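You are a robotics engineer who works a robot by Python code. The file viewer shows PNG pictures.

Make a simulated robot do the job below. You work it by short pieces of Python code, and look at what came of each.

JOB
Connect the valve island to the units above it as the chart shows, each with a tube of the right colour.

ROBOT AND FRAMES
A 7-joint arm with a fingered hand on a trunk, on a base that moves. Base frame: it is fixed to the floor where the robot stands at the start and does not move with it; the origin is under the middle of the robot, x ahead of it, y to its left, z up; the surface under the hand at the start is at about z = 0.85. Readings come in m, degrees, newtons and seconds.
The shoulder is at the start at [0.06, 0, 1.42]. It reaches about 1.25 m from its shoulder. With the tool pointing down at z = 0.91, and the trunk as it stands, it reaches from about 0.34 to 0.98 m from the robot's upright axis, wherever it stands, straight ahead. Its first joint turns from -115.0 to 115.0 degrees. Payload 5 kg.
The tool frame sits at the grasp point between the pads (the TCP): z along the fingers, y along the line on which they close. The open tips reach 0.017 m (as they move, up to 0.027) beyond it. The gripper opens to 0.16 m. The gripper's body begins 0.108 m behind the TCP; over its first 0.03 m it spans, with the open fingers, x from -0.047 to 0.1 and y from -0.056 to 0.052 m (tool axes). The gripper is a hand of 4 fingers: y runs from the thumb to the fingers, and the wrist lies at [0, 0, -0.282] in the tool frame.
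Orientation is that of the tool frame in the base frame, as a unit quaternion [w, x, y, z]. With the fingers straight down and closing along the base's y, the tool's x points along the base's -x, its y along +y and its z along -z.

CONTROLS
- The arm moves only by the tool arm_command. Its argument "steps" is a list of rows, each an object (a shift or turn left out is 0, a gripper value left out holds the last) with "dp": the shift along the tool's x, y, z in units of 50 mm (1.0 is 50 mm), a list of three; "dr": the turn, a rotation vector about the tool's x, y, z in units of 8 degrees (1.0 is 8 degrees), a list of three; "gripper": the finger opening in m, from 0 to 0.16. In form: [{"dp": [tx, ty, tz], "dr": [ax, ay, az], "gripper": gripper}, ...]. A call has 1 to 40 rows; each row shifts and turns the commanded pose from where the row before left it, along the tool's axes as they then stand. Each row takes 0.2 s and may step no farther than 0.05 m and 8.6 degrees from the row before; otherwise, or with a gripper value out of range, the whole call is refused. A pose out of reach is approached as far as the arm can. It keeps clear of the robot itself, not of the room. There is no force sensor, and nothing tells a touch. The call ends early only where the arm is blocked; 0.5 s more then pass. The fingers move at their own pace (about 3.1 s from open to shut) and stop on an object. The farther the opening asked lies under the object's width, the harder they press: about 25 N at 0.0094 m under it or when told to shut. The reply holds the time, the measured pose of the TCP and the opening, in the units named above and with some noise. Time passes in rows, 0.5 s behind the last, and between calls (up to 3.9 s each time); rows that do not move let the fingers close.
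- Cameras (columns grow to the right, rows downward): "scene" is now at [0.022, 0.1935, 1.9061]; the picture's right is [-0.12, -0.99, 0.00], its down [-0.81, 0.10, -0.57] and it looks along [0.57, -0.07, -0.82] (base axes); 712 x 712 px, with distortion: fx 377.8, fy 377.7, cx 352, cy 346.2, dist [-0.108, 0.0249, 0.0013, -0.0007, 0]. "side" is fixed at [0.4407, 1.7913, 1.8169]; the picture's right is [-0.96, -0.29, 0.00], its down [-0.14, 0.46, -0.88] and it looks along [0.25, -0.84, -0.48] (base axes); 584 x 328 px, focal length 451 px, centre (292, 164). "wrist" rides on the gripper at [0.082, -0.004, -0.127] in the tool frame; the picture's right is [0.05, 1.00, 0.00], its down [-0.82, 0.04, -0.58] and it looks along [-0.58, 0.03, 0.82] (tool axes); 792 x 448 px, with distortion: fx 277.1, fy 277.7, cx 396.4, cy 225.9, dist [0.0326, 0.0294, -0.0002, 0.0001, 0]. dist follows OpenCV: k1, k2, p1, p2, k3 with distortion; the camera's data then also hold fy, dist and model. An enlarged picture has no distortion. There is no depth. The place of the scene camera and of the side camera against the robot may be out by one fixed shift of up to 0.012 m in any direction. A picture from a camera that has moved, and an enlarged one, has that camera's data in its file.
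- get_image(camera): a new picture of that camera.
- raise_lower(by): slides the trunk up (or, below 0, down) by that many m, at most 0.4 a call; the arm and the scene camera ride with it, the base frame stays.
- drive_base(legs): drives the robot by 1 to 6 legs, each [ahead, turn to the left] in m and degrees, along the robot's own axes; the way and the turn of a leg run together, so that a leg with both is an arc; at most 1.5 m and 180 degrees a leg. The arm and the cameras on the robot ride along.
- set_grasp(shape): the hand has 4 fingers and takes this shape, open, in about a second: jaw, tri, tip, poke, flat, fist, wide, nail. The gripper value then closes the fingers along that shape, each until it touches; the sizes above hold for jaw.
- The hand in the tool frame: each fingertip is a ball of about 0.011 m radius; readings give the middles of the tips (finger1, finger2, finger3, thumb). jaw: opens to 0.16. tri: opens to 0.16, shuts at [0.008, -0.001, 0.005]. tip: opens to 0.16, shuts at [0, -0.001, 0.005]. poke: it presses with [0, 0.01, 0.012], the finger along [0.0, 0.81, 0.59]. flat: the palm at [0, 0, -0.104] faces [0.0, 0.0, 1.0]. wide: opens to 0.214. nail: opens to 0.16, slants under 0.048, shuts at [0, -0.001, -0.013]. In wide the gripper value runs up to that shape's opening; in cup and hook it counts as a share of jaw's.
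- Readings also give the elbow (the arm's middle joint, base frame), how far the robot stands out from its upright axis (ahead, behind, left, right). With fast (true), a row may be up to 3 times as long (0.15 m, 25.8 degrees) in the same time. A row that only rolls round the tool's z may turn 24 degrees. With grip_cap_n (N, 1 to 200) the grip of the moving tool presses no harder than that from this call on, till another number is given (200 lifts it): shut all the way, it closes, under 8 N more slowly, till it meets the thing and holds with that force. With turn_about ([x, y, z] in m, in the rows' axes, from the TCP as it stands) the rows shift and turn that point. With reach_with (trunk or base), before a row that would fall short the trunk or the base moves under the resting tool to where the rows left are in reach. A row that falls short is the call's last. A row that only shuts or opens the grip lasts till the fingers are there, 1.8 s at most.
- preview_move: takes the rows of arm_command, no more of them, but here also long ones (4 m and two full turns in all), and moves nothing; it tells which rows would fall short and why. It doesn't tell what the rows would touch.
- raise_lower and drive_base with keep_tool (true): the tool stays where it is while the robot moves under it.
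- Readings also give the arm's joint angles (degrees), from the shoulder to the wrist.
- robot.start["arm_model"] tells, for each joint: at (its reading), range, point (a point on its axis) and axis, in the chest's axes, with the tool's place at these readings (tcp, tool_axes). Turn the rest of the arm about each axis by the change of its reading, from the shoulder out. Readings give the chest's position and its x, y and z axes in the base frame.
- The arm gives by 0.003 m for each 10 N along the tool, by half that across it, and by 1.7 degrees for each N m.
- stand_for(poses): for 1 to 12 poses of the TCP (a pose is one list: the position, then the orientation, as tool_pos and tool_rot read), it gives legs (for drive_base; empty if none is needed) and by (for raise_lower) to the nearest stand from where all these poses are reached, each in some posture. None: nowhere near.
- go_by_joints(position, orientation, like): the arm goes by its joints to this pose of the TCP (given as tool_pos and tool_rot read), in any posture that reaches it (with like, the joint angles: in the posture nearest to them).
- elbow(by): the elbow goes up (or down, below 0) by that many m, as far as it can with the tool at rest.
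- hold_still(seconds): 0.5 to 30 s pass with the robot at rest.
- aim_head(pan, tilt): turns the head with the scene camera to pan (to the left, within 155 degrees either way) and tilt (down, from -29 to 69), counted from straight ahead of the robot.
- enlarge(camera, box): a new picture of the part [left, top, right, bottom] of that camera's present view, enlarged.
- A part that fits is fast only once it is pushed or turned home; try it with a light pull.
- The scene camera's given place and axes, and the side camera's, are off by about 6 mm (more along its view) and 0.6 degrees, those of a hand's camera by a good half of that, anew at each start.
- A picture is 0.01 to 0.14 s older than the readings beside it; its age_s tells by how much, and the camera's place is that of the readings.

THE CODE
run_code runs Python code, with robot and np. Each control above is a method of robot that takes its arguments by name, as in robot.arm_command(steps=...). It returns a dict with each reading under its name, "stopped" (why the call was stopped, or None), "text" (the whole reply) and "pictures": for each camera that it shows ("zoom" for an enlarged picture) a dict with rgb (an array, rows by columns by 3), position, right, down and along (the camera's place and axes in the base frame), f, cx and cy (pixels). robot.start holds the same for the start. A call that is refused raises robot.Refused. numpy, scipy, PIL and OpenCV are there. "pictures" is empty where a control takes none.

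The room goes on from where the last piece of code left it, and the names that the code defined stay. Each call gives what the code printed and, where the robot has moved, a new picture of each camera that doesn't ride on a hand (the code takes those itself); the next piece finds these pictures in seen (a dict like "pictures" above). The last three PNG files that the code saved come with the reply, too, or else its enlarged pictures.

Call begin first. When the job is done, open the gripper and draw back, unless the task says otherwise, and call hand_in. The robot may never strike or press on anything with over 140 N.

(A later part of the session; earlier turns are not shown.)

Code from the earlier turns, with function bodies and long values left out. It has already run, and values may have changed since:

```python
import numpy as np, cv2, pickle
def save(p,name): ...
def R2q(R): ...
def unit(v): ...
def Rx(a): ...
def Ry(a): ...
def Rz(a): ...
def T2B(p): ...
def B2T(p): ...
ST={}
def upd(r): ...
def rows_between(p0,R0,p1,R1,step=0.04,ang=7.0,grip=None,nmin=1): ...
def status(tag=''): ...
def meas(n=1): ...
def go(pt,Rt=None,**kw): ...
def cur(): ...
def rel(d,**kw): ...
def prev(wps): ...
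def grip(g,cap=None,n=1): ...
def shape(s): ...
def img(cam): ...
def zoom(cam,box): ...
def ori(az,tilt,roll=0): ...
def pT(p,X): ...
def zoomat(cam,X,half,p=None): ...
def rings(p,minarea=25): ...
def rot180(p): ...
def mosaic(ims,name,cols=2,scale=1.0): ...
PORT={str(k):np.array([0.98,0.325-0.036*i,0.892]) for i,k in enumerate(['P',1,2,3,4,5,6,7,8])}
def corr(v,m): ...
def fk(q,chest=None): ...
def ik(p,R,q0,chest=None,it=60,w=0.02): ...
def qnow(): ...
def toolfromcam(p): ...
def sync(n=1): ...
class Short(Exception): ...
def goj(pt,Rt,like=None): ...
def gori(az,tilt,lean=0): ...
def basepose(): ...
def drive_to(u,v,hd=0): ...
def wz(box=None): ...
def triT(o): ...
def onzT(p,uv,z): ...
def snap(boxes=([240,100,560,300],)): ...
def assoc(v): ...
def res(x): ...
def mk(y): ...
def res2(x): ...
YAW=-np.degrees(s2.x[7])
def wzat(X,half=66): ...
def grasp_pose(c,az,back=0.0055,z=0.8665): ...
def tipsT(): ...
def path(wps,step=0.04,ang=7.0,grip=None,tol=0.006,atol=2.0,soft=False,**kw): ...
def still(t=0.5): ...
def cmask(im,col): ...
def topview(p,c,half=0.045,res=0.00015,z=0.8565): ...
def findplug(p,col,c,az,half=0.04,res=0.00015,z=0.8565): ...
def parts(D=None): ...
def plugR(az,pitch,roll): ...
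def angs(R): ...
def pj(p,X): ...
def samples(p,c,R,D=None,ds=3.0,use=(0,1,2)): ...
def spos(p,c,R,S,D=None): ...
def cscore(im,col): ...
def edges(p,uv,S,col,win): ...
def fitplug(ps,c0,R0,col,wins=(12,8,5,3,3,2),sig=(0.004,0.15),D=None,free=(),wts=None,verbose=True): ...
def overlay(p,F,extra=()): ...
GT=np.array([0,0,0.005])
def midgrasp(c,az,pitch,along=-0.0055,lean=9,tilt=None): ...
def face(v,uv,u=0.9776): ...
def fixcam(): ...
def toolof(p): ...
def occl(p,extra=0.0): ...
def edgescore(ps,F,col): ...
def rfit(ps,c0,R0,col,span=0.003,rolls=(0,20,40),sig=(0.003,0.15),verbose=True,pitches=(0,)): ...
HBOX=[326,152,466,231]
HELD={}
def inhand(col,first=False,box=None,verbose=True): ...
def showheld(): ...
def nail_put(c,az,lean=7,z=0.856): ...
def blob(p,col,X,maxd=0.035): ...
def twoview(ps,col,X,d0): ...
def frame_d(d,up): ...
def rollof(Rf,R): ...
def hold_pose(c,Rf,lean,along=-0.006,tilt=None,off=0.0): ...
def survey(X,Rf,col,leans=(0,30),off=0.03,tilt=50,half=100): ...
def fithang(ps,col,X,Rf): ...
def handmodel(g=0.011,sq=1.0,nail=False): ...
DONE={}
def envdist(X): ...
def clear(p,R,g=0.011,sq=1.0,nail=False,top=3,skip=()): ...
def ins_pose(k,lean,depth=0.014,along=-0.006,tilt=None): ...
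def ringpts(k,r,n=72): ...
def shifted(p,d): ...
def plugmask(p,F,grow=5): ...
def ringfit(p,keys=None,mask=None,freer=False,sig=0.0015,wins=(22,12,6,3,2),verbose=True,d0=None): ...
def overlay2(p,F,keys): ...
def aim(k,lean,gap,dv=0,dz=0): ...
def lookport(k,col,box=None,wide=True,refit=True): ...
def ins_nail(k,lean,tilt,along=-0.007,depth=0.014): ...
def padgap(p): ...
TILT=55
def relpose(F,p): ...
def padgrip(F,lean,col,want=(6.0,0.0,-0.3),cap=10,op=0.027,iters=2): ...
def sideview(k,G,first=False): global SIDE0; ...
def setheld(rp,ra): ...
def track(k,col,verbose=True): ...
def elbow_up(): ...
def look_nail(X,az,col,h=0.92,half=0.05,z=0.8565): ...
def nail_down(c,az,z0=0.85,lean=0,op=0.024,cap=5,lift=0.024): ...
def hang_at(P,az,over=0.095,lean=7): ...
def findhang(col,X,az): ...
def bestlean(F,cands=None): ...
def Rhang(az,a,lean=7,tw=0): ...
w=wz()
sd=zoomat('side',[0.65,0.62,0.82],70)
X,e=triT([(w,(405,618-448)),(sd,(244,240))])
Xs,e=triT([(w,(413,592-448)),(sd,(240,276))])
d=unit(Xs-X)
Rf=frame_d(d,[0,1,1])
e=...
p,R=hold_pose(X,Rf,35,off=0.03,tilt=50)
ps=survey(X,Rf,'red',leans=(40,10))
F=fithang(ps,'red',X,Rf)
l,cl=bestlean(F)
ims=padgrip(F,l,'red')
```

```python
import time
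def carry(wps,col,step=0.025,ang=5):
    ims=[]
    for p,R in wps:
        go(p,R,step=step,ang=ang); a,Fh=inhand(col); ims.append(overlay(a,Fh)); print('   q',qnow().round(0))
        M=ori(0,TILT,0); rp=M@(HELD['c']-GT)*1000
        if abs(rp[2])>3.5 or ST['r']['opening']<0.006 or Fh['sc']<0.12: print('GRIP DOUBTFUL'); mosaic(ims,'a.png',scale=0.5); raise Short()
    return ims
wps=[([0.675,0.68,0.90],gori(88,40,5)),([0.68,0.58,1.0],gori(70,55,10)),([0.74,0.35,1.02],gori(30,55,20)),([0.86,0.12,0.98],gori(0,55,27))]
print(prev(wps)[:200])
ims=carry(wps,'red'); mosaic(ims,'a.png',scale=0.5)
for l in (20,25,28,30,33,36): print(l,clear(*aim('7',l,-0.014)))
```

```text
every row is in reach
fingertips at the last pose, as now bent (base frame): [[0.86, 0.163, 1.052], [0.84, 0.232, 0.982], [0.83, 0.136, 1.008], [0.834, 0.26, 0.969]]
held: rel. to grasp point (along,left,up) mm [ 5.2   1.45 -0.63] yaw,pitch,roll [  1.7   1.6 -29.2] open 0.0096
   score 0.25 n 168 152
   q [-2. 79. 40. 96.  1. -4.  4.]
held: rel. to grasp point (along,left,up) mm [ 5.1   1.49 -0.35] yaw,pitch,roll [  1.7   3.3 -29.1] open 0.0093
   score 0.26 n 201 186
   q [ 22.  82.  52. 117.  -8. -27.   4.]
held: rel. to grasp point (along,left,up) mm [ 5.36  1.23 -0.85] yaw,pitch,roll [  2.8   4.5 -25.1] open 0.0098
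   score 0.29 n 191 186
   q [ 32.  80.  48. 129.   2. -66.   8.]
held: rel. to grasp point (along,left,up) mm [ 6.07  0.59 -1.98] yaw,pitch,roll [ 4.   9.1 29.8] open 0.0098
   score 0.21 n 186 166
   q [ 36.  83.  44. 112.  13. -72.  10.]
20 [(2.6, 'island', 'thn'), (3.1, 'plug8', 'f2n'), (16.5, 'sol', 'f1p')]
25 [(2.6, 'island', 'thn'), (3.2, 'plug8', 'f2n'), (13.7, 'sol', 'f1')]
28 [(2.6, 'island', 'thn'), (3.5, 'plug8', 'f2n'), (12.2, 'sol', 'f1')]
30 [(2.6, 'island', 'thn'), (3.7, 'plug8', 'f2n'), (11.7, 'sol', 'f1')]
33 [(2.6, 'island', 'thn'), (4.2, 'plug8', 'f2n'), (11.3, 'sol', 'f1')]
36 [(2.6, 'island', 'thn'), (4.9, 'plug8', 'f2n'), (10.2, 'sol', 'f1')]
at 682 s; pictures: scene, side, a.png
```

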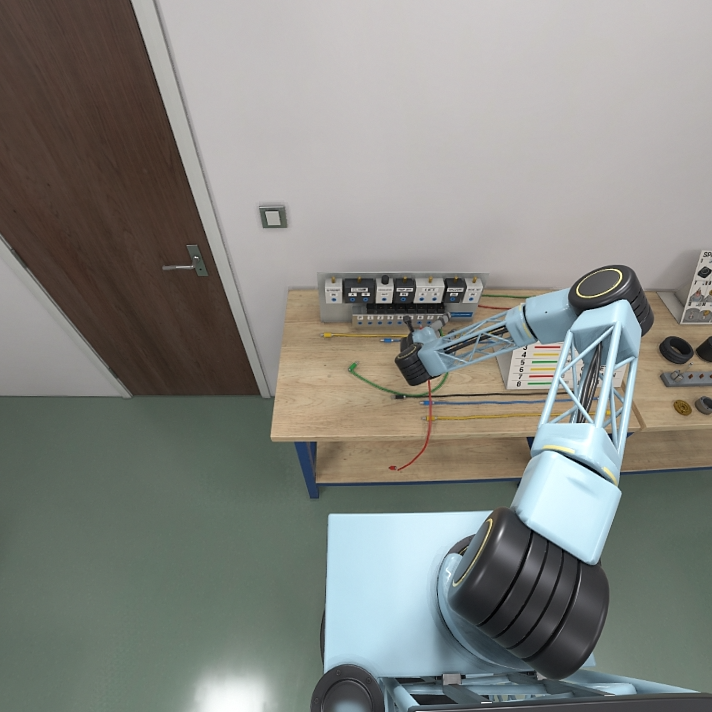

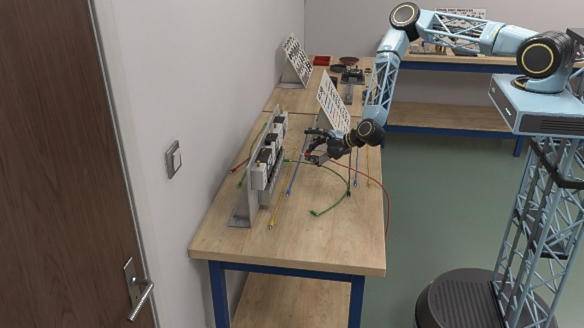

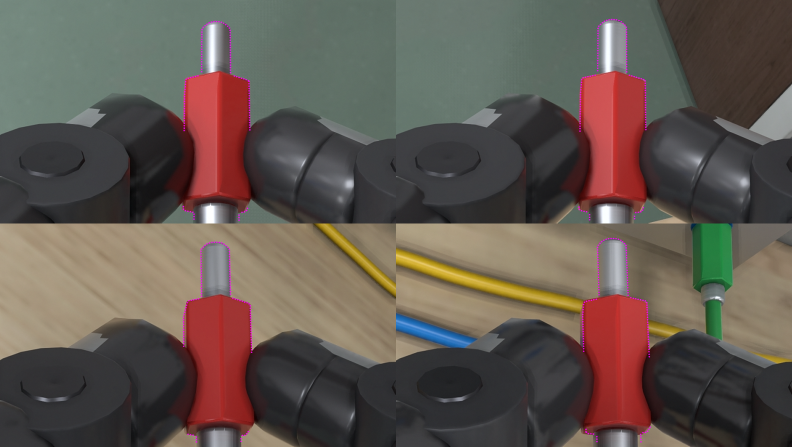

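```python
print(B2T(ST['r']['elbow']))
k='7'; col='red'; lean=28
go(*aim(k,lean,0.03),step=0.02); still(); inhand(col); print(clear(*aim(k,lean,-0.014)))
go(*aim(k,lean,0.005),step=0.008); still()
q,G,off,d=lookport(k,col); status()
mosaic([overlay2(q,G,[k]),wz()],'a.png',cols=1)
```

```text
[ 0.5168 -0.106   1.4561]
held: rel. to grasp point (along,left,up) mm [ 8.95  0.42 -6.7 ] yaw,pitch,roll [  3.9  13.4 -26.1] open 0.0097
   score 0.24 n 205 148
[(4.7, 'island', 'thn'), (7.4, 'plug8', 'f2n'), (11.8, 'sol', 'f1')]
held: rel. to grasp point (along,left,up) mm [ 7.44  1.28 -4.04] yaw,pitch,roll [  1.8  13.9 -27.4] open 0.0094
   score 0.26 n 186 157
rings ['5', '6', '7'] shift mm [0.12 0.52 0.71] n 216 inl 202 rms 0.62 
rings ['6', '7'] shift mm [0.33 0.44 0.61] n 94 inl 69 rms 0.36 
tip - port (u,v,z) mm [-7.12  1.86  1.95] az,pitch [-1.6  1.2] t 690.4
 T [0.9338 0.0732 0.9049] z [ 0.66  -0.391 -0.642] x [0.748 0.266 0.608] open 0.0094 q [30.7, 85.3, 44.1, 92.9, 33.1, -61.6, 0.3] t 690.4
at 691 s; pictures: scene, side, a.png
```

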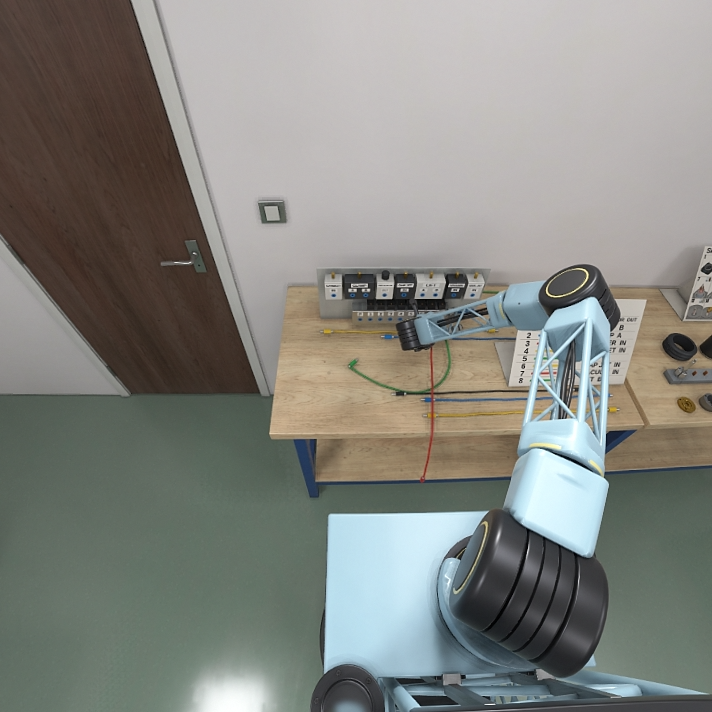

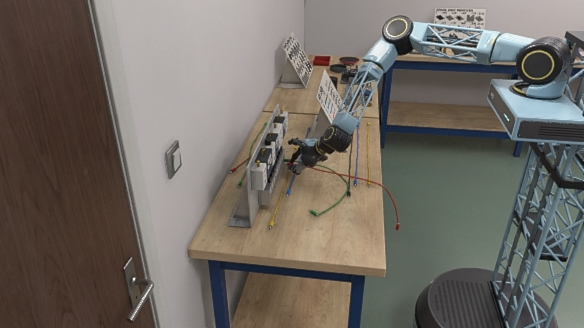

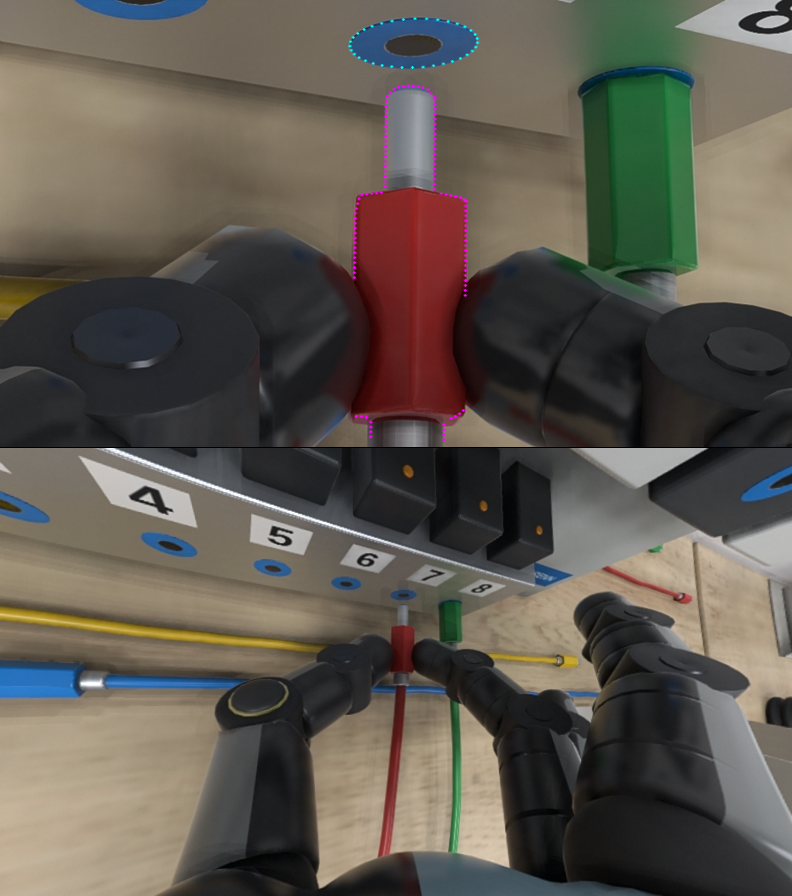

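```python
sd=sideview(k,G)
G2=fitplug([q,sd],G['c'],G['R'],col,wins=(6,4,3,3,2),sig=(0.003,0.1),wts=[1,2])
print((G2['tip']-PORT[k])*1000)
mosaic([cv2.resize(overlay2(sd,G,[k,'6']),None,fx=1.35,fy=1.35),cv2.resize(overlay2(sd,G2,[k,'6']),None,fx=1.35,fy=1.35)],'a.png',cols=1)
for i in range(3):
    q,G,off,d=lookport(k,col,wide=False)
```

```text
rings ['3', '4', '5', '6', '7', 'SAN', 'CA', 'CB', 'REG'] shift mm [-5.31  0.36 -0.46] n 561 inl 360 rms 0.67 
fit c [0.9421 0.0706 0.8992] az,pitch,roll [-2.8 -0.6  2.3] n 296 inl 0.76 rms 0.48
[-8.3103  3.5044  4.5581]
held: rel. to grasp point (along,left,up) mm [ 5.34  1.62 -0.36] yaw,pitch,roll [  1.1  11.7 -30. ] open 0.0094
   score 0.31 n 183 170
rings ['6', '7'] shift mm [0.4  0.43 0.59] n 93 inl 67 rms 0.33 
tip - port (u,v,z) mm [-8.11  3.3   4.45] az,pitch [-3.2 -0.4] t 690.4
held: rel. to grasp point (along,left,up) mm [ 5.32  1.63 -0.34] yaw,pitch,roll [  1.1  11.7 -29.9] open 0.0094
   score 0.3 n 184 169
rings ['6', '7'] shift mm [0.4  0.43 0.6 ] n 93 inl 67 rms 0.33 
tip - port (u,v,z) mm [-8.12  3.32  4.49] az,pitch [-3.3 -0.4] t 690.4
held: rel. to grasp point (along,left,up) mm [ 5.33  1.63 -0.35] yaw,pitch,roll [  1.1  11.7 -29.9] open 0.0094
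   score 0.3 n 184 172
rings ['6', '7'] shift mm [0.4  0.43 0.59] n 93 inl 67 rms 0.33 
tip - port (u,v,z) mm [-8.12  3.31  4.47] az,pitch [-3.3 -0.4] t 690.4
at 693 s; pictures: a.png
```

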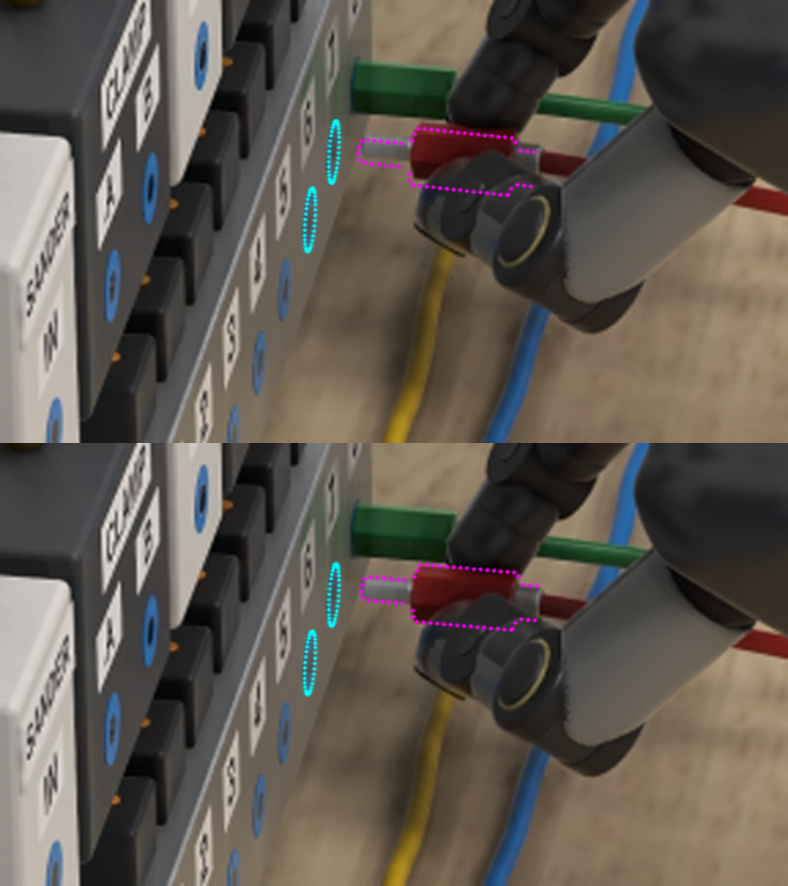

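```python
src='''
def inhand(col,first=False,box=None,verbose=True):
    p=occl(wz(box or HBOX)); tp,tR=toolof(p); Rp=ori(0,TILT,0).T
    if first:
        F=rfit([p],tp+tR@(GT+Rp@[0.0058,0.0015,-0.0003]),tR@Rp,col,verbose=False,sig=(0.003,0.2),rolls=(30,10,50)); C=[F]
    else:
        C=[rfit([p],tp+tR@HELD['c'],tR@HELD['R'],col,span=0.0012,rolls=(0,),verbose=False)]
        for pt in (-4,0,4,8):
            F=fitplug([p],tp+tR@HELD['c0'],tR@HELD['R']@Ry(-pt),col,wins=(12,9,7,5,3,3,2),sig=(0.001,0.15),verbose=False); F['sc']=edgescore([p],F,col); C.append(F)
    F=max(C,key=lambda f:f['sc'])
    for i in range(2):
        G=fitplug([p],F['c'],F['R'],col,wins=(7,5,3,3,2),sig=(0.003,0.15),verbose=False); G['sc']=edgescore([p],G,col)
        if G['sc']>F['sc']-0.003: F=G
    HELD['c']=tR.T@(F['c']-tp); HELD['R']=tR.T@F['R']
    if first: HELD['c0']=HELD['c'].copy()
    if verbose: showheld(F)
    return p,F
def showheld(F=None):
    M=ori(0,TILT,0); print('held (along,left,up)',(M@(HELD['c']-GT)*1000).round(1),'yaw,pitch,roll',angs(M@HELD['R']).round(1),'open',ST['r']['opening'],'' if F is None else 'sc %.2f %d/%d'%(F['sc'],F['inl'],F['n']))
def carry(wps,col,step=0.025,ang=5):
    ims=[]
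    for p,R in wps:
        go(p,R,step=step,ang=ang); a,Fh=inhand(col); ims.append(overlay(a,Fh))
        M=ori(0,TILT,0); rp=M@(HELD['c']-GT)*1000
        if abs(rp[2])>3.5 or ST['r']['opening']<0.006 or Fh['sc']<0.10: print('GRIP DOUBTFUL'); mosaic(ims,'a.png',scale=0.5); raise Short()
    print('   q',qnow().round(0)); return ims
def align(k,col,lean,gap=0.0015,first=True):
    if first: go(*aim(k,lean,0.005),step=0.008); still()
    q,G,off,d=lookport(k,col)
    for it in range(4):
        e=np.array([-gap,0,0])-off
        if np.abs(e[1:]).max()<0.00045 and abs(e[0])<0.001: break
        if np.abs(e[1:]).max()>0.001: e[0]=min(e[0],-0.003-off[0]) 
        rel(e,step=0.003); still(); q,G,off,d=lookport(k,col)
    return q,G,off
'''
open('lib14.py','w').write(src); exec(src)
HELD['c0']=HELD['c'].copy()
q,G,off=align(k,col,lean); print(clear(*aim(k,lean,-0.014)))
sd=sideview(k,G)
mosaic([overlay2(q,G,[k]),cv2.resize(overlay2(sd,G,[k]),None,fx=1.35,fy=1.35)],'a.png',cols=1)
```

```text
held (along,left,up) [ 5.3  1.5 -0.3] yaw,pitch,roll [  1.1  11.5 -29.7] open 0.0088 sc 0.30 170/180
rings ['5', '6', '7'] shift mm [-0.1  -0.03  1.26] n 196 inl 177 rms 0.59 
rings ['7'] shift mm [ 0.79 -1.12 -0.59] n 72 inl 72 rms 0.62 
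tip - port (u,v,z) mm [-5.69 -0.81 -0.92] az,pitch [-0.3 -0. ] t 693.9
held (along,left,up) [ 5.3  1.4 -0.4] yaw,pitch,roll [  1.2  11.5 -29.9] open 0.0088 sc 0.31 167/182
rings ['5', '6', '7'] shift mm [ 0.2   0.05 -0.24] n 186 inl 157 rms 0.6 
rings ['6', '7'] shift mm [ 0.33  0.1  -0.19] n 101 inl 74 rms 0.41 
tip - port (u,v,z) mm [-1.35  0.23 -0.05] az,pitch [-0.1 -0.1] t 695.6
[(1.7, 'plug8', 'f2n'), (3.5, 'island', 'thn'), (8.8, 'sol', 'f1')]
rings ['3', '4', '5', '6', '7', 'SAN', 'CA', 'CB', 'REG'] shift mm [-5.52  1.33  0.1 ] n 550 inl 350 rms 0.67
at 696 s; pictures: scene, side, a.png
```

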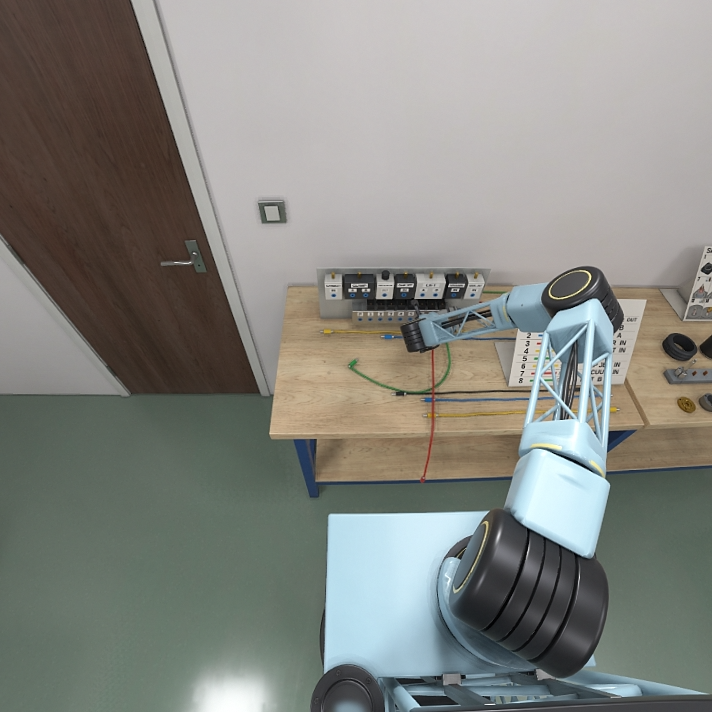

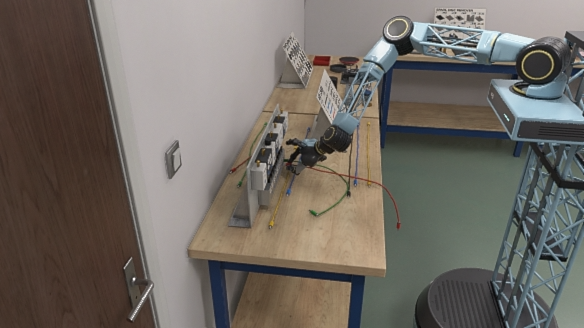

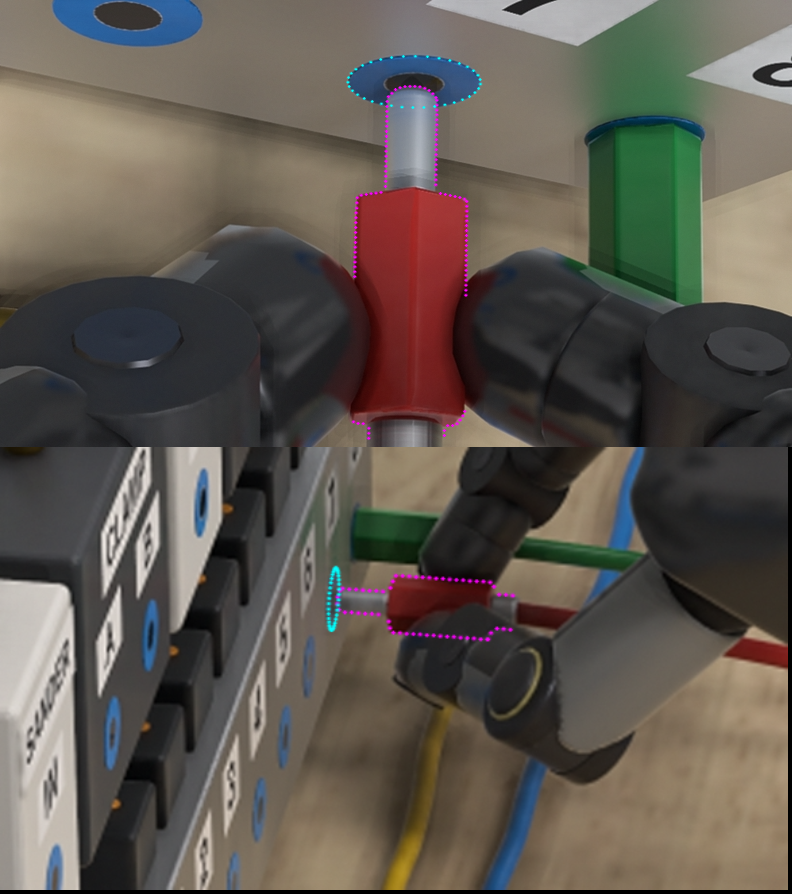

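```python
ims=[]
U0=cur()[0][0]-off[0]   # command u at which the tip meets the face
for s in (0.004,0.003,0.002):
    rel([s,0,0],step=0.002,soft=True); q,G,o,sl=track(k,col); ims.append(overlay2(q,G,[k])); print('  cmd depth %.1f'%((cur()[0][0]-U0)*1000))
mosaic(ims,'a.png',scale=0.6)
```

```text
depth 2.4 tip v,z [-0.4 -0.7] centre v,z [0.1 0.4] az,pitch [-1.  -2.4] slip [ 0.  -0.1 -0.2] hand u -33.2 cmd u -32.3 sc 0.31 open 0.0088
  cmd depth 2.6
depth 3.7 tip v,z [-0.5 -0.9] centre v,z [0.2 0.2] az,pitch [-1.4 -2.4] slip [-0.1 -0.1 -0.2] hand u -31.6 cmd u -29.3 sc 0.32 open 0.0088
  cmd depth 5.6
depth 4.8 tip v,z [-0.3 -0.3] centre v,z [0.3 0.1] az,pitch [-1.2 -0.8] slip [-0.4 -0.1 -0.1] hand u -30.3 cmd u -27.3 sc 0.33 open 0.0088
  cmd depth 7.6
at 699 s; pictures: scene, side, a.png
```

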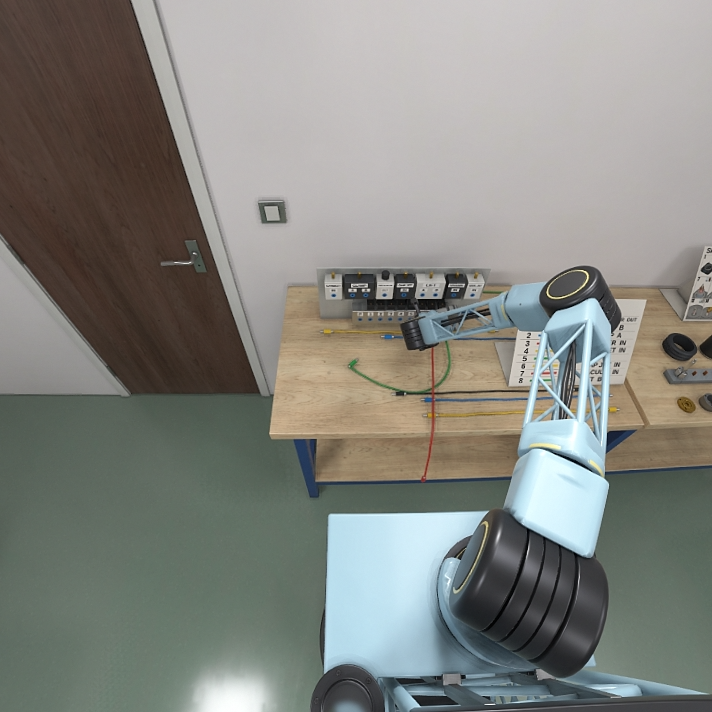

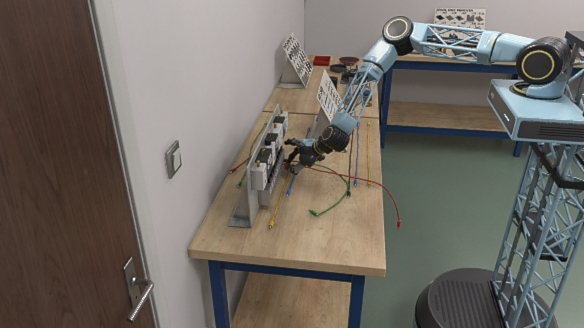

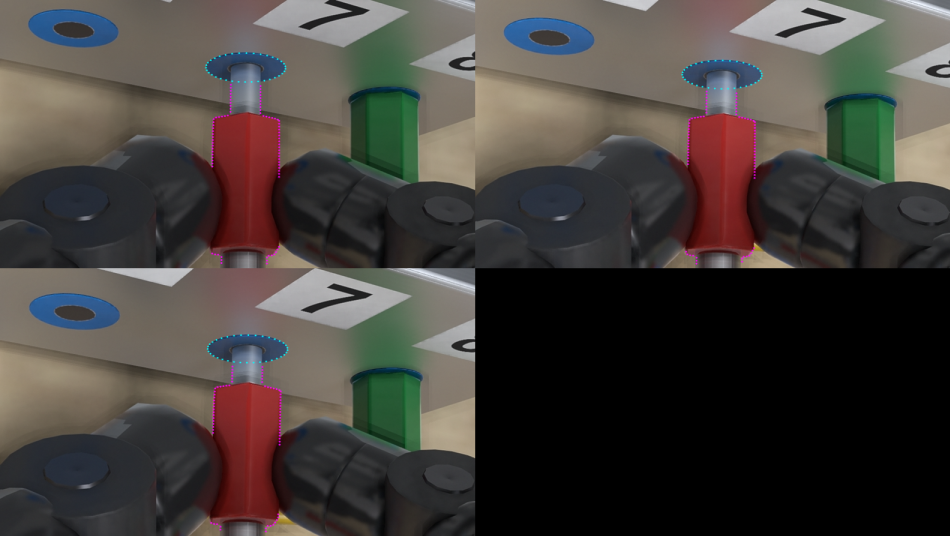

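```python
src='''
def pushhome(k,col,maxcmd=0.0235):
    ims=[]
    grip(0.0,cap=22)
    for i in range(12):
        cd=cur()[0][0]-U0
        if cd>maxcmd-0.0005: break
        rel([min(0.002 if i else 0.003,maxcmd-cd),0,0],step=0.002,soft=True,tol=0.013,atol=4); q,G,o,sl=track(k,col); ims.append(overlay2(q,G,[k]))
        if np.linalg.norm(sl)>0.0035 or np.abs(o[1:]).max()>0.003: print('SLIP or OFF'); break
        if o[0]>0.0135 and cur()[0][0]-U0>0.0205: break
    print('cmd depth %.1f'%((cur()[0][0]-U0)*1000))
    return ims,o
'''
open('lib14.py','a').write(src); exec(src)
ims,o=pushhome(k,col)
mosaic(ims[-4:],'a.png',scale=0.6)
```

```text
depth 7.3 tip v,z [-0.3  0.1] centre v,z [-0.2  0.4] az,pitch [-0.1 -0.5] slip [-0.6 -0.4  0.4] hand u -27.7 cmd u -24.3 sc 0.35 open 0.0089
depth 8.5 tip v,z [-0.4 -0.1] centre v,z [-0.5  0.1] az,pitch [ 0.5 -0.5] slip [-0.8 -0.4  0.5] hand u -26.2 cmd u -22.3 sc 0.36 open 0.0088
depth 9.4 tip v,z [-0.5 -0.4] centre v,z [-0.3  0. ] az,pitch [-0.2 -0.9] slip [-1.1 -0.4  0.8] hand u -25.0 cmd u -20.3 sc 0.38 open 0.0089
depth 10.4 tip v,z [-0.4 -0.5] centre v,z [-0.2  0.1] az,pitch [-0.4 -1.2] slip [-1.3 -0.4  0.8] hand u -23.8 cmd u -18.3 sc 0.37 open 0.0092
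depth 13.5 tip v,z [-0.3 -0.1] centre v,z [-0.2  0.4] az,pitch [-0.2 -1.1] slip [-1.1 -0.4  0.7] hand u -20.9 cmd u -16.3 sc 0.37 open 0.0092
depth 14.0 tip v,z [-0.3 -0. ] centre v,z [-0.2  0.6] az,pitch [-0.1 -1.2] slip [-1.3 -0.4  0.7] hand u -20.2 cmd u -14.3 sc 0.37 open 0.0092
cmd depth 20.6
at 705 s; pictures: scene, side, a.png
```

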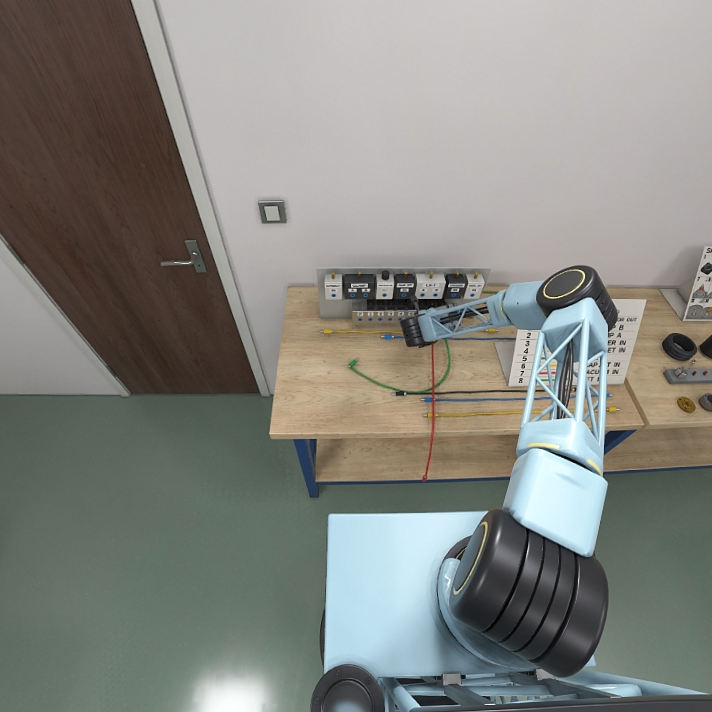

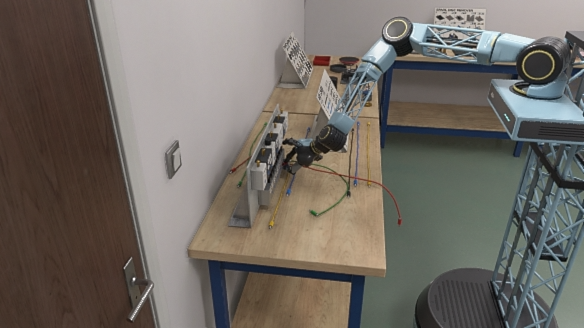

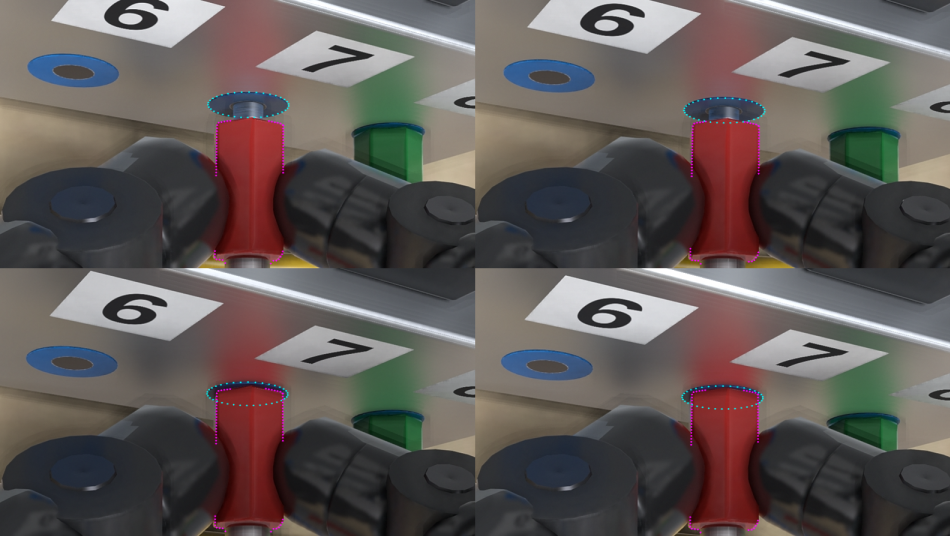

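```python
src='''
def finish(k,col,lean,nudge=0.0015):
    kw=dict(soft=True,tol=0.013,atol=4)
    if nudge: rel([nudge,0,0],step=0.002,**kw); track(k,col)
    c=cur()[0]; neutral=U0+0.0148
    go([neutral-0.0045,c[1],c[2]],None,step=0.003,**kw); still(); q,G,o,sl=track(k,col); a=overlay2(q,G,[k])
    ok=o[0]>0.013
    go([neutral,c[1],c[2]],None,step=0.003,**kw)
    if not ok: print('CAME OUT under the pull'); return a,None
    grip(0.019); up=(plugR(YAW,0,0)@Rx(-lean))[:,2]
    rel(up*0.012+[-0.006,0,0],step=0.004,soft=True); rel(up*0.03+[-0.035,0,0],step=0.012,soft=True); DONE[k]=col; still()
    return a,wzat(PORT[k]+[-0.012,0,0],90)
'''
open('lib14.py','a').write(src); exec(src)
a,b=finish(k,col,lean); status()
mosaic([a,b] if b is not None else [a],'a.png',cols=1)
```

```text
depth 14.0 tip v,z [-0.6 -0.7] centre v,z [-0.4  0. ] az,pitch [-0.3 -1.6] slip [-1.4 -0.5  0.6] hand u -20.0 cmd u -12.8 sc 0.38 open 0.0092
depth 13.4 tip v,z [0.4 0.8] centre v,z [-0.2  0.8] az,pitch [1.4 0. ] slip [-0.2  0.3  0.9] hand u -21.9 cmd u -24.7 sc 0.28 open 0.0087
 T [0.9167 0.0862 0.9391] z [ 0.684 -0.357 -0.636] x [0.729 0.304 0.614] open 0.0203 q [31.6, 81.1, 43.8, 99.4, 32.2, -62.0, 1.8] t 712.6
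at 713 s; pictures: scene, side, a.png
```

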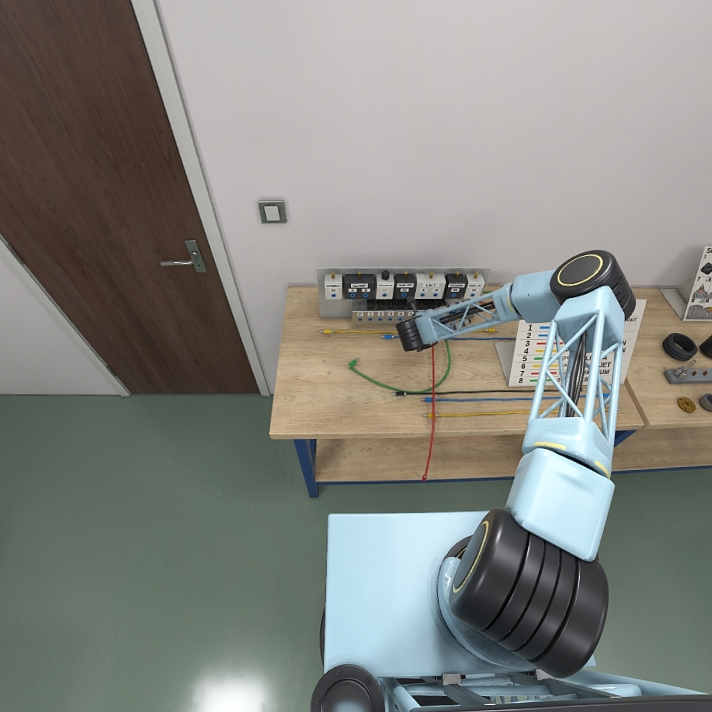

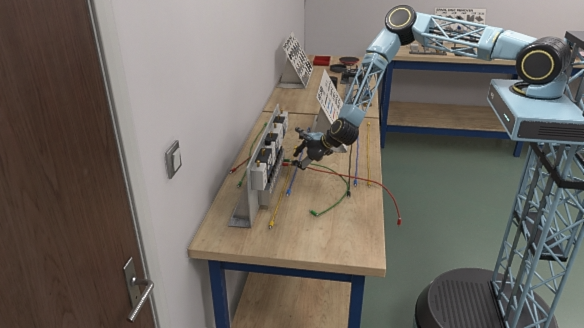

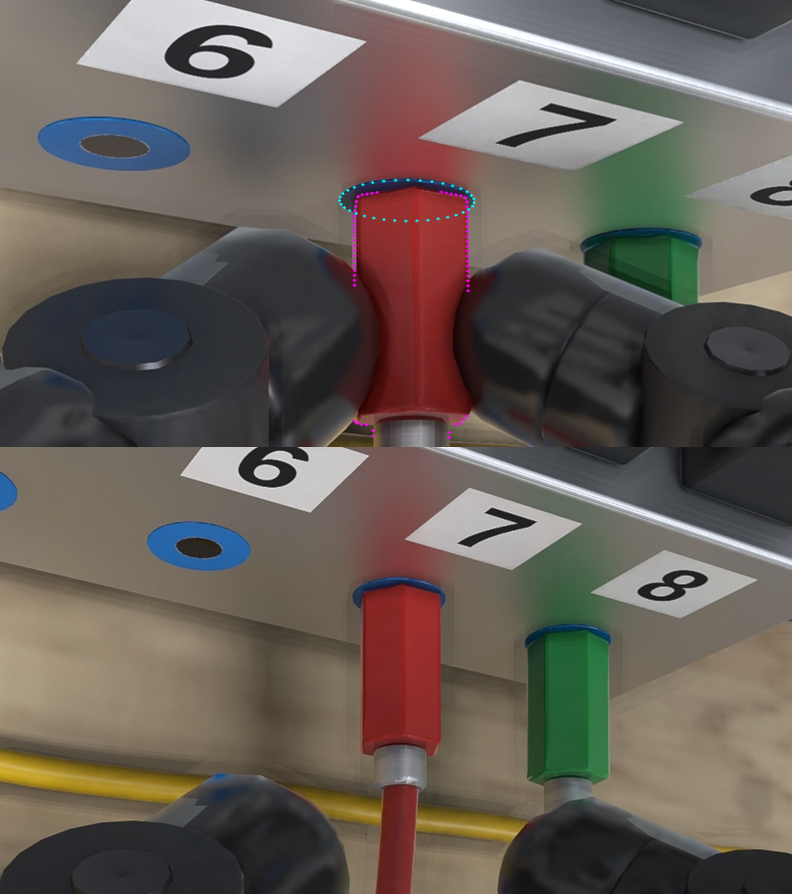

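```python
rel([-0.06,0.03,0.10]); 
go([0.70,0.25,1.12],gori(0,20,0)); status(); upd(robot.elbow(by=0.3)); sync(); status()
for l in (35,40,45,50,55): print('VAC',l,clear(*ins_pose('VAC',l)))
DONE['VAC']='x'
for l in (30,35,40,45): print('6',l,clear(*ins_pose('6',l),top=4))
del DONE['VAC']
s1=zoomat('scene',[0.50,0.10,0.76],80); s2=zoomat('side',[0.52,0.1,0.8],60)
save(s1,'a.png'); save(s2,'b.png')
```

```text
T [0.6986 0.2524 1.1194] z [ 0.344 -0.002 -0.939] x [ 0.939 -0.002  0.344] open 0.0203 q [42.7, 64.0, 67.6, 126.3, 76.1, -54.7, -1.6] t 715.4
 T [0.6994 0.2518 1.119 ] z [ 0.342  0.    -0.94 ] x [ 0.94  -0.002  0.342] open 0.0203 q [6.2, 36.5, 18.9, 126.2, 83.6, -13.3, 10.7] t 718.7
VAC 35 [(0.0, 'units', 'f1'), (10.8, 'brass', 'f1'), (34.9, 'sol', 'thn')]
VAC 40 [(3.8, 'units', 'thn'), (10.8, 'brass', 'f1'), (33.9, 'sol', 'thn')]
VAC 45 [(3.8, 'units', 'f2n'), (11.6, 'brass', 'f1'), (33.2, 'sol', 'thn')]
VAC 50 [(3.8, 'units', 'f2n'), (12.9, 'brass', 'f1'), (32.8, 'sol', 'thn')]
VAC 55 [(3.8, 'units', 'f2n'), (14.5, 'brass', 'f1'), (32.8, 'sol', 'thn')]
6 30 [(-2.6, 'sol', 'f1'), (3.2, 'plug7', 'f2n'), (3.5, 'island', 'thn'), (17.3, 'plug8', 'f3')]
6 35 [(1.8, 'sol', 'f1'), (3.5, 'island', 'thn'), (3.8, 'plug7', 'f2n'), (14.9, 'units', 'f1')]
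6 40 [(3.5, 'island', 'thn'), (4.7, 'plug7', 'f2n'), (6.4, 'sol', 'f1'), (9.7, 'units', 'f1')]
6 45 [(3.5, 'island', 'thn'), (5.1, 'units', 'f1'), (5.6, 'top', 'thp'), (6.0, 'plug7', 'f2n')]
at 719 s; pictures: scene, side, a.png, b.png
```

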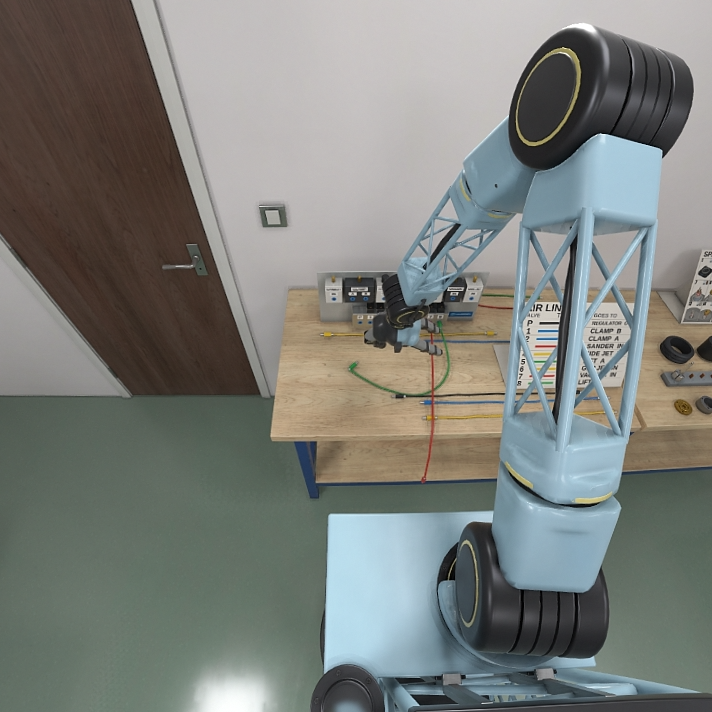

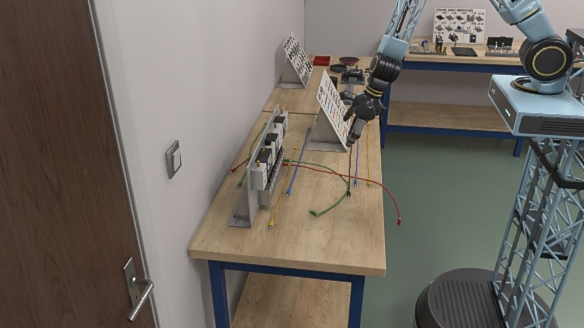

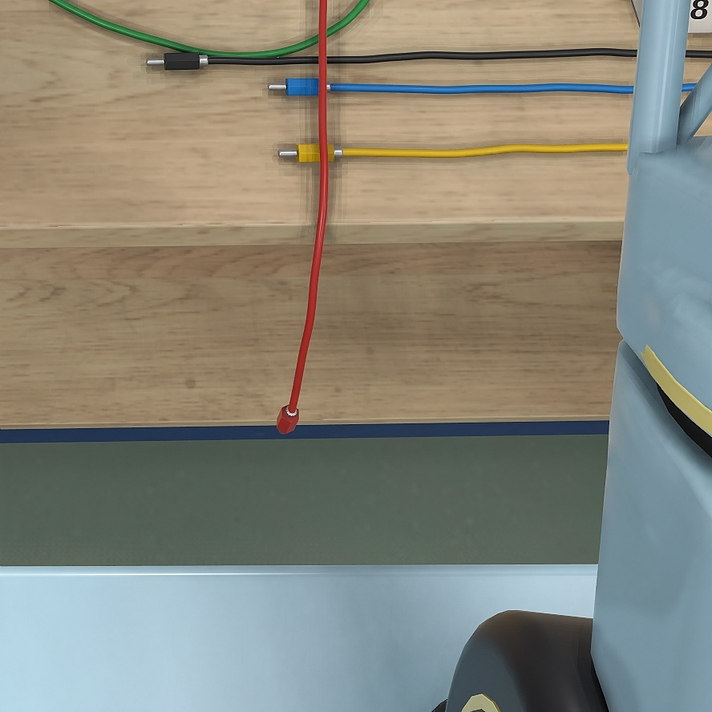

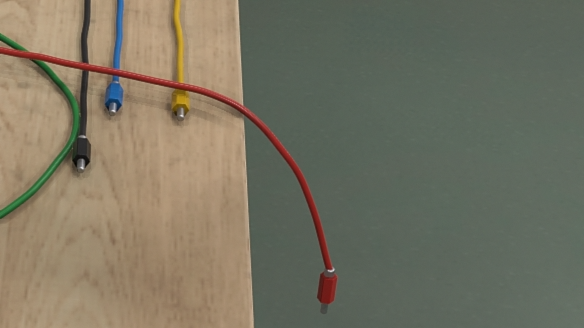

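```python
X,e=triT([(s1,(288,420)),(s2,(327,289))]); print(X,e)
def vframe(az): return plugR(az,-90,0)
for az in (-60,-90,-120,-150,180,150,120):
    p,R=hold_pose(X,vframe(az),0); q,e=ik(p,R,[0,60,0,120,0,0,-az*0.5]); print(az,clear(p,R,0.075,0,top=2),q.round(0),round(e,4))
p,R=ins_pose('VAC',45)
for q0 in ([-20,70,5,110,40,-60,60],[0,70,5,110,0,-60,0]):
    print(ik(p,R,q0)[0].round(0))
```

```text
[0.4738 0.1323 0.6923] [0.0062, 0.0062]
-60 [(-20.7, 'top', 'palm'), (16.2, 'apron', 'thp')] [19. 88. -2. 98. 50. 32. 79.] 0.0
-90 [(17.9, 'apron', 'thp'), (30.2, 'top', 'palm')] [ 44.  91.  14. 106.  54.  13.  82.] 0.0
-120 [(44.3, 'apron', 'thp'), (52.1, 'top', 'thp')] [ 78. 105.  32. 114.  38. -15.  95.] 0.0
-150 [(79.6, 'top', 'thp'), (88.4, 'apron', 'thp')] [ 96. 117.  32. 120.   8. -34. 129.] 0.0
180 [(90.8, 'top', 'f3p'), (101.3, 'apron', 'f3')] [  1.  99.  -4. 123.  -4. -77. -88.] 0.0
150 [(40.5, 'apron', 'f3'), (51.6, 'top', 'f3p')] [-17.  97.  -3. 122.  24. -66. -58.] 0.0
120 [(-0.4, 'apron', 'f3'), (29.0, 'top', 'f3p')] [-32.  93.  -7. 117.  47. -39. -39.] 0.0
[ -7.  69. -14.  99.  26. -49.  46.]
[ 15.  69.  14.  99.  23. -59.  20.]
at 719 s; pictures: none, as the robot has not moved
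```

```python
Rf=vframe(-112)
p,R=hold_pose(X,Rf,0,off=0.09,tilt=50)
wps=[([0.52,0.10,1.05],gori(-60,0,0)),(p+[0,0,0.16],R),(p,R)]
print(prev(wps)[:150]); path(wps,grip=0.075,step=0.03); status(); still()
w=occl(wzat(X,170),0.002); print(blob(w,'red',X),pj(w,np.array([X])))
X1,e=triT([(w,blob(w,'red',X)[0]),(s2,(327,289))]); print(X1,e)
save(w,'a.png')
```

```text
every row is in reach
fingertips at the last pose, as now bent (base frame): [[0.301, 0.105, 0.696], [0.411, 0.116, 0.699], [0.311, 0.15, 0.734], [0.4
 T [0.442  0.0436 0.703 ] z [ 0.241  0.598 -0.764] x [-0.283 -0.71  -0.645] open 0.0747 q [87.2, 102.9, 32.0, 106.7, 119.1, -16.1, 1.8] t 724.2
(array([395.1507, 204.3875]), array([-0.029 ,  0.9996])) [[397.0551 223.0065]]
[0.4749 0.1227 0.688 ] [0.0033, 0.0033]
at 725 s; pictures: scene, side, a.png
```

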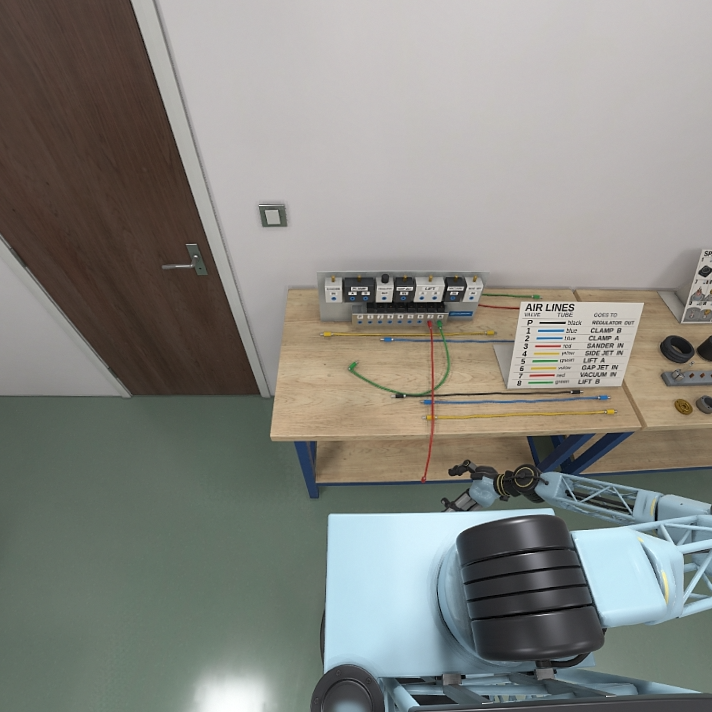

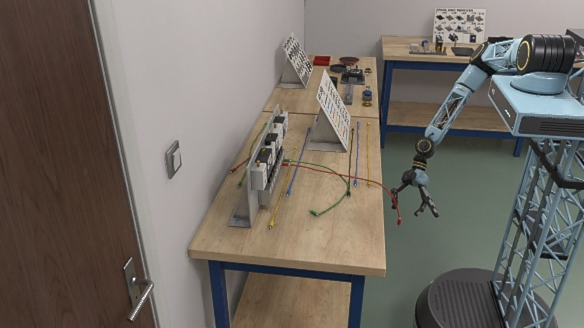

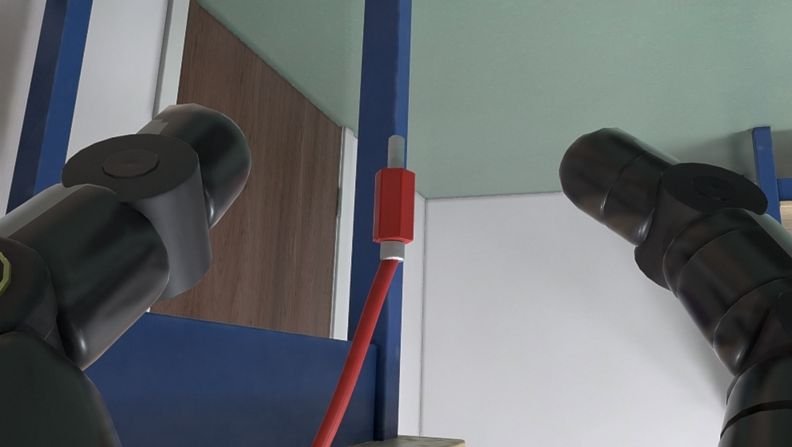

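```python
X=X1
ps=survey(X,Rf,'red',leans=(14,-14)); status()
F=fithang(ps,'red',X,Rf)
mosaic([overlay(p,F) for p in ps],'a.png',cols=1)
l0=-(F['roll']+30)
for l in l0+60*np.arange(-1,3):
    p,R=hold_pose(F['c'],F['Rf'],l); print(round(l,1),'x',R[:,0].round(2),clear(p,R,0.027,0,top=2),ik(p,R,qnow())[0].round(0))
```

```text
T [0.4575 0.0944 0.6993] z [ 0.378  0.521 -0.765] x [-0.451 -0.618 -0.644] open 0.0748 q [72.7, 99.7, 21.5, 112.1, 124.5, 12.0, 16.4] t 728.0
twoview c [0.4713 0.1211 0.6874] [0.0003, 0.0003] d [-0.0033 -0.0062 -1.    ]
hang c [0.4714 0.1215 0.6879] az,pitch [-90.4 -89.7] roll -22.7 n 375 282 [(-18, 0.27), (-23, 0.27), (-23, 0.27), (-18, 0.27)]
-67.3 x [-0.82 -0.01 -0.57] [(96.8, 'top', 'f3p'), (105.2, 'apron', 'f3')] [ 61. 108.  21. 122. 164.  65.  26.]
-7.3 x [-0.4  -0.72 -0.57] [(62.6, 'top', 'palm'), (66.8, 'apron', 'thp')] [ 47.  93.  10. 113. 120.  27.  37.]
52.7 x [ 0.42 -0.71 -0.57] [(-16.4, 'top', 'palm'), (21.6, 'apron', 'palm')] [ 67. 108.  44.  97. 105. -49. -13.]
112.7 x [ 0.82  0.01 -0.57] [(-52.8, 'top', 'neck'), (-37.4, 'apron', 'cam')] [ 44. 105.  43.  92. 100. -68. -46.]
at 728 s; pictures: scene, side, a.png
```

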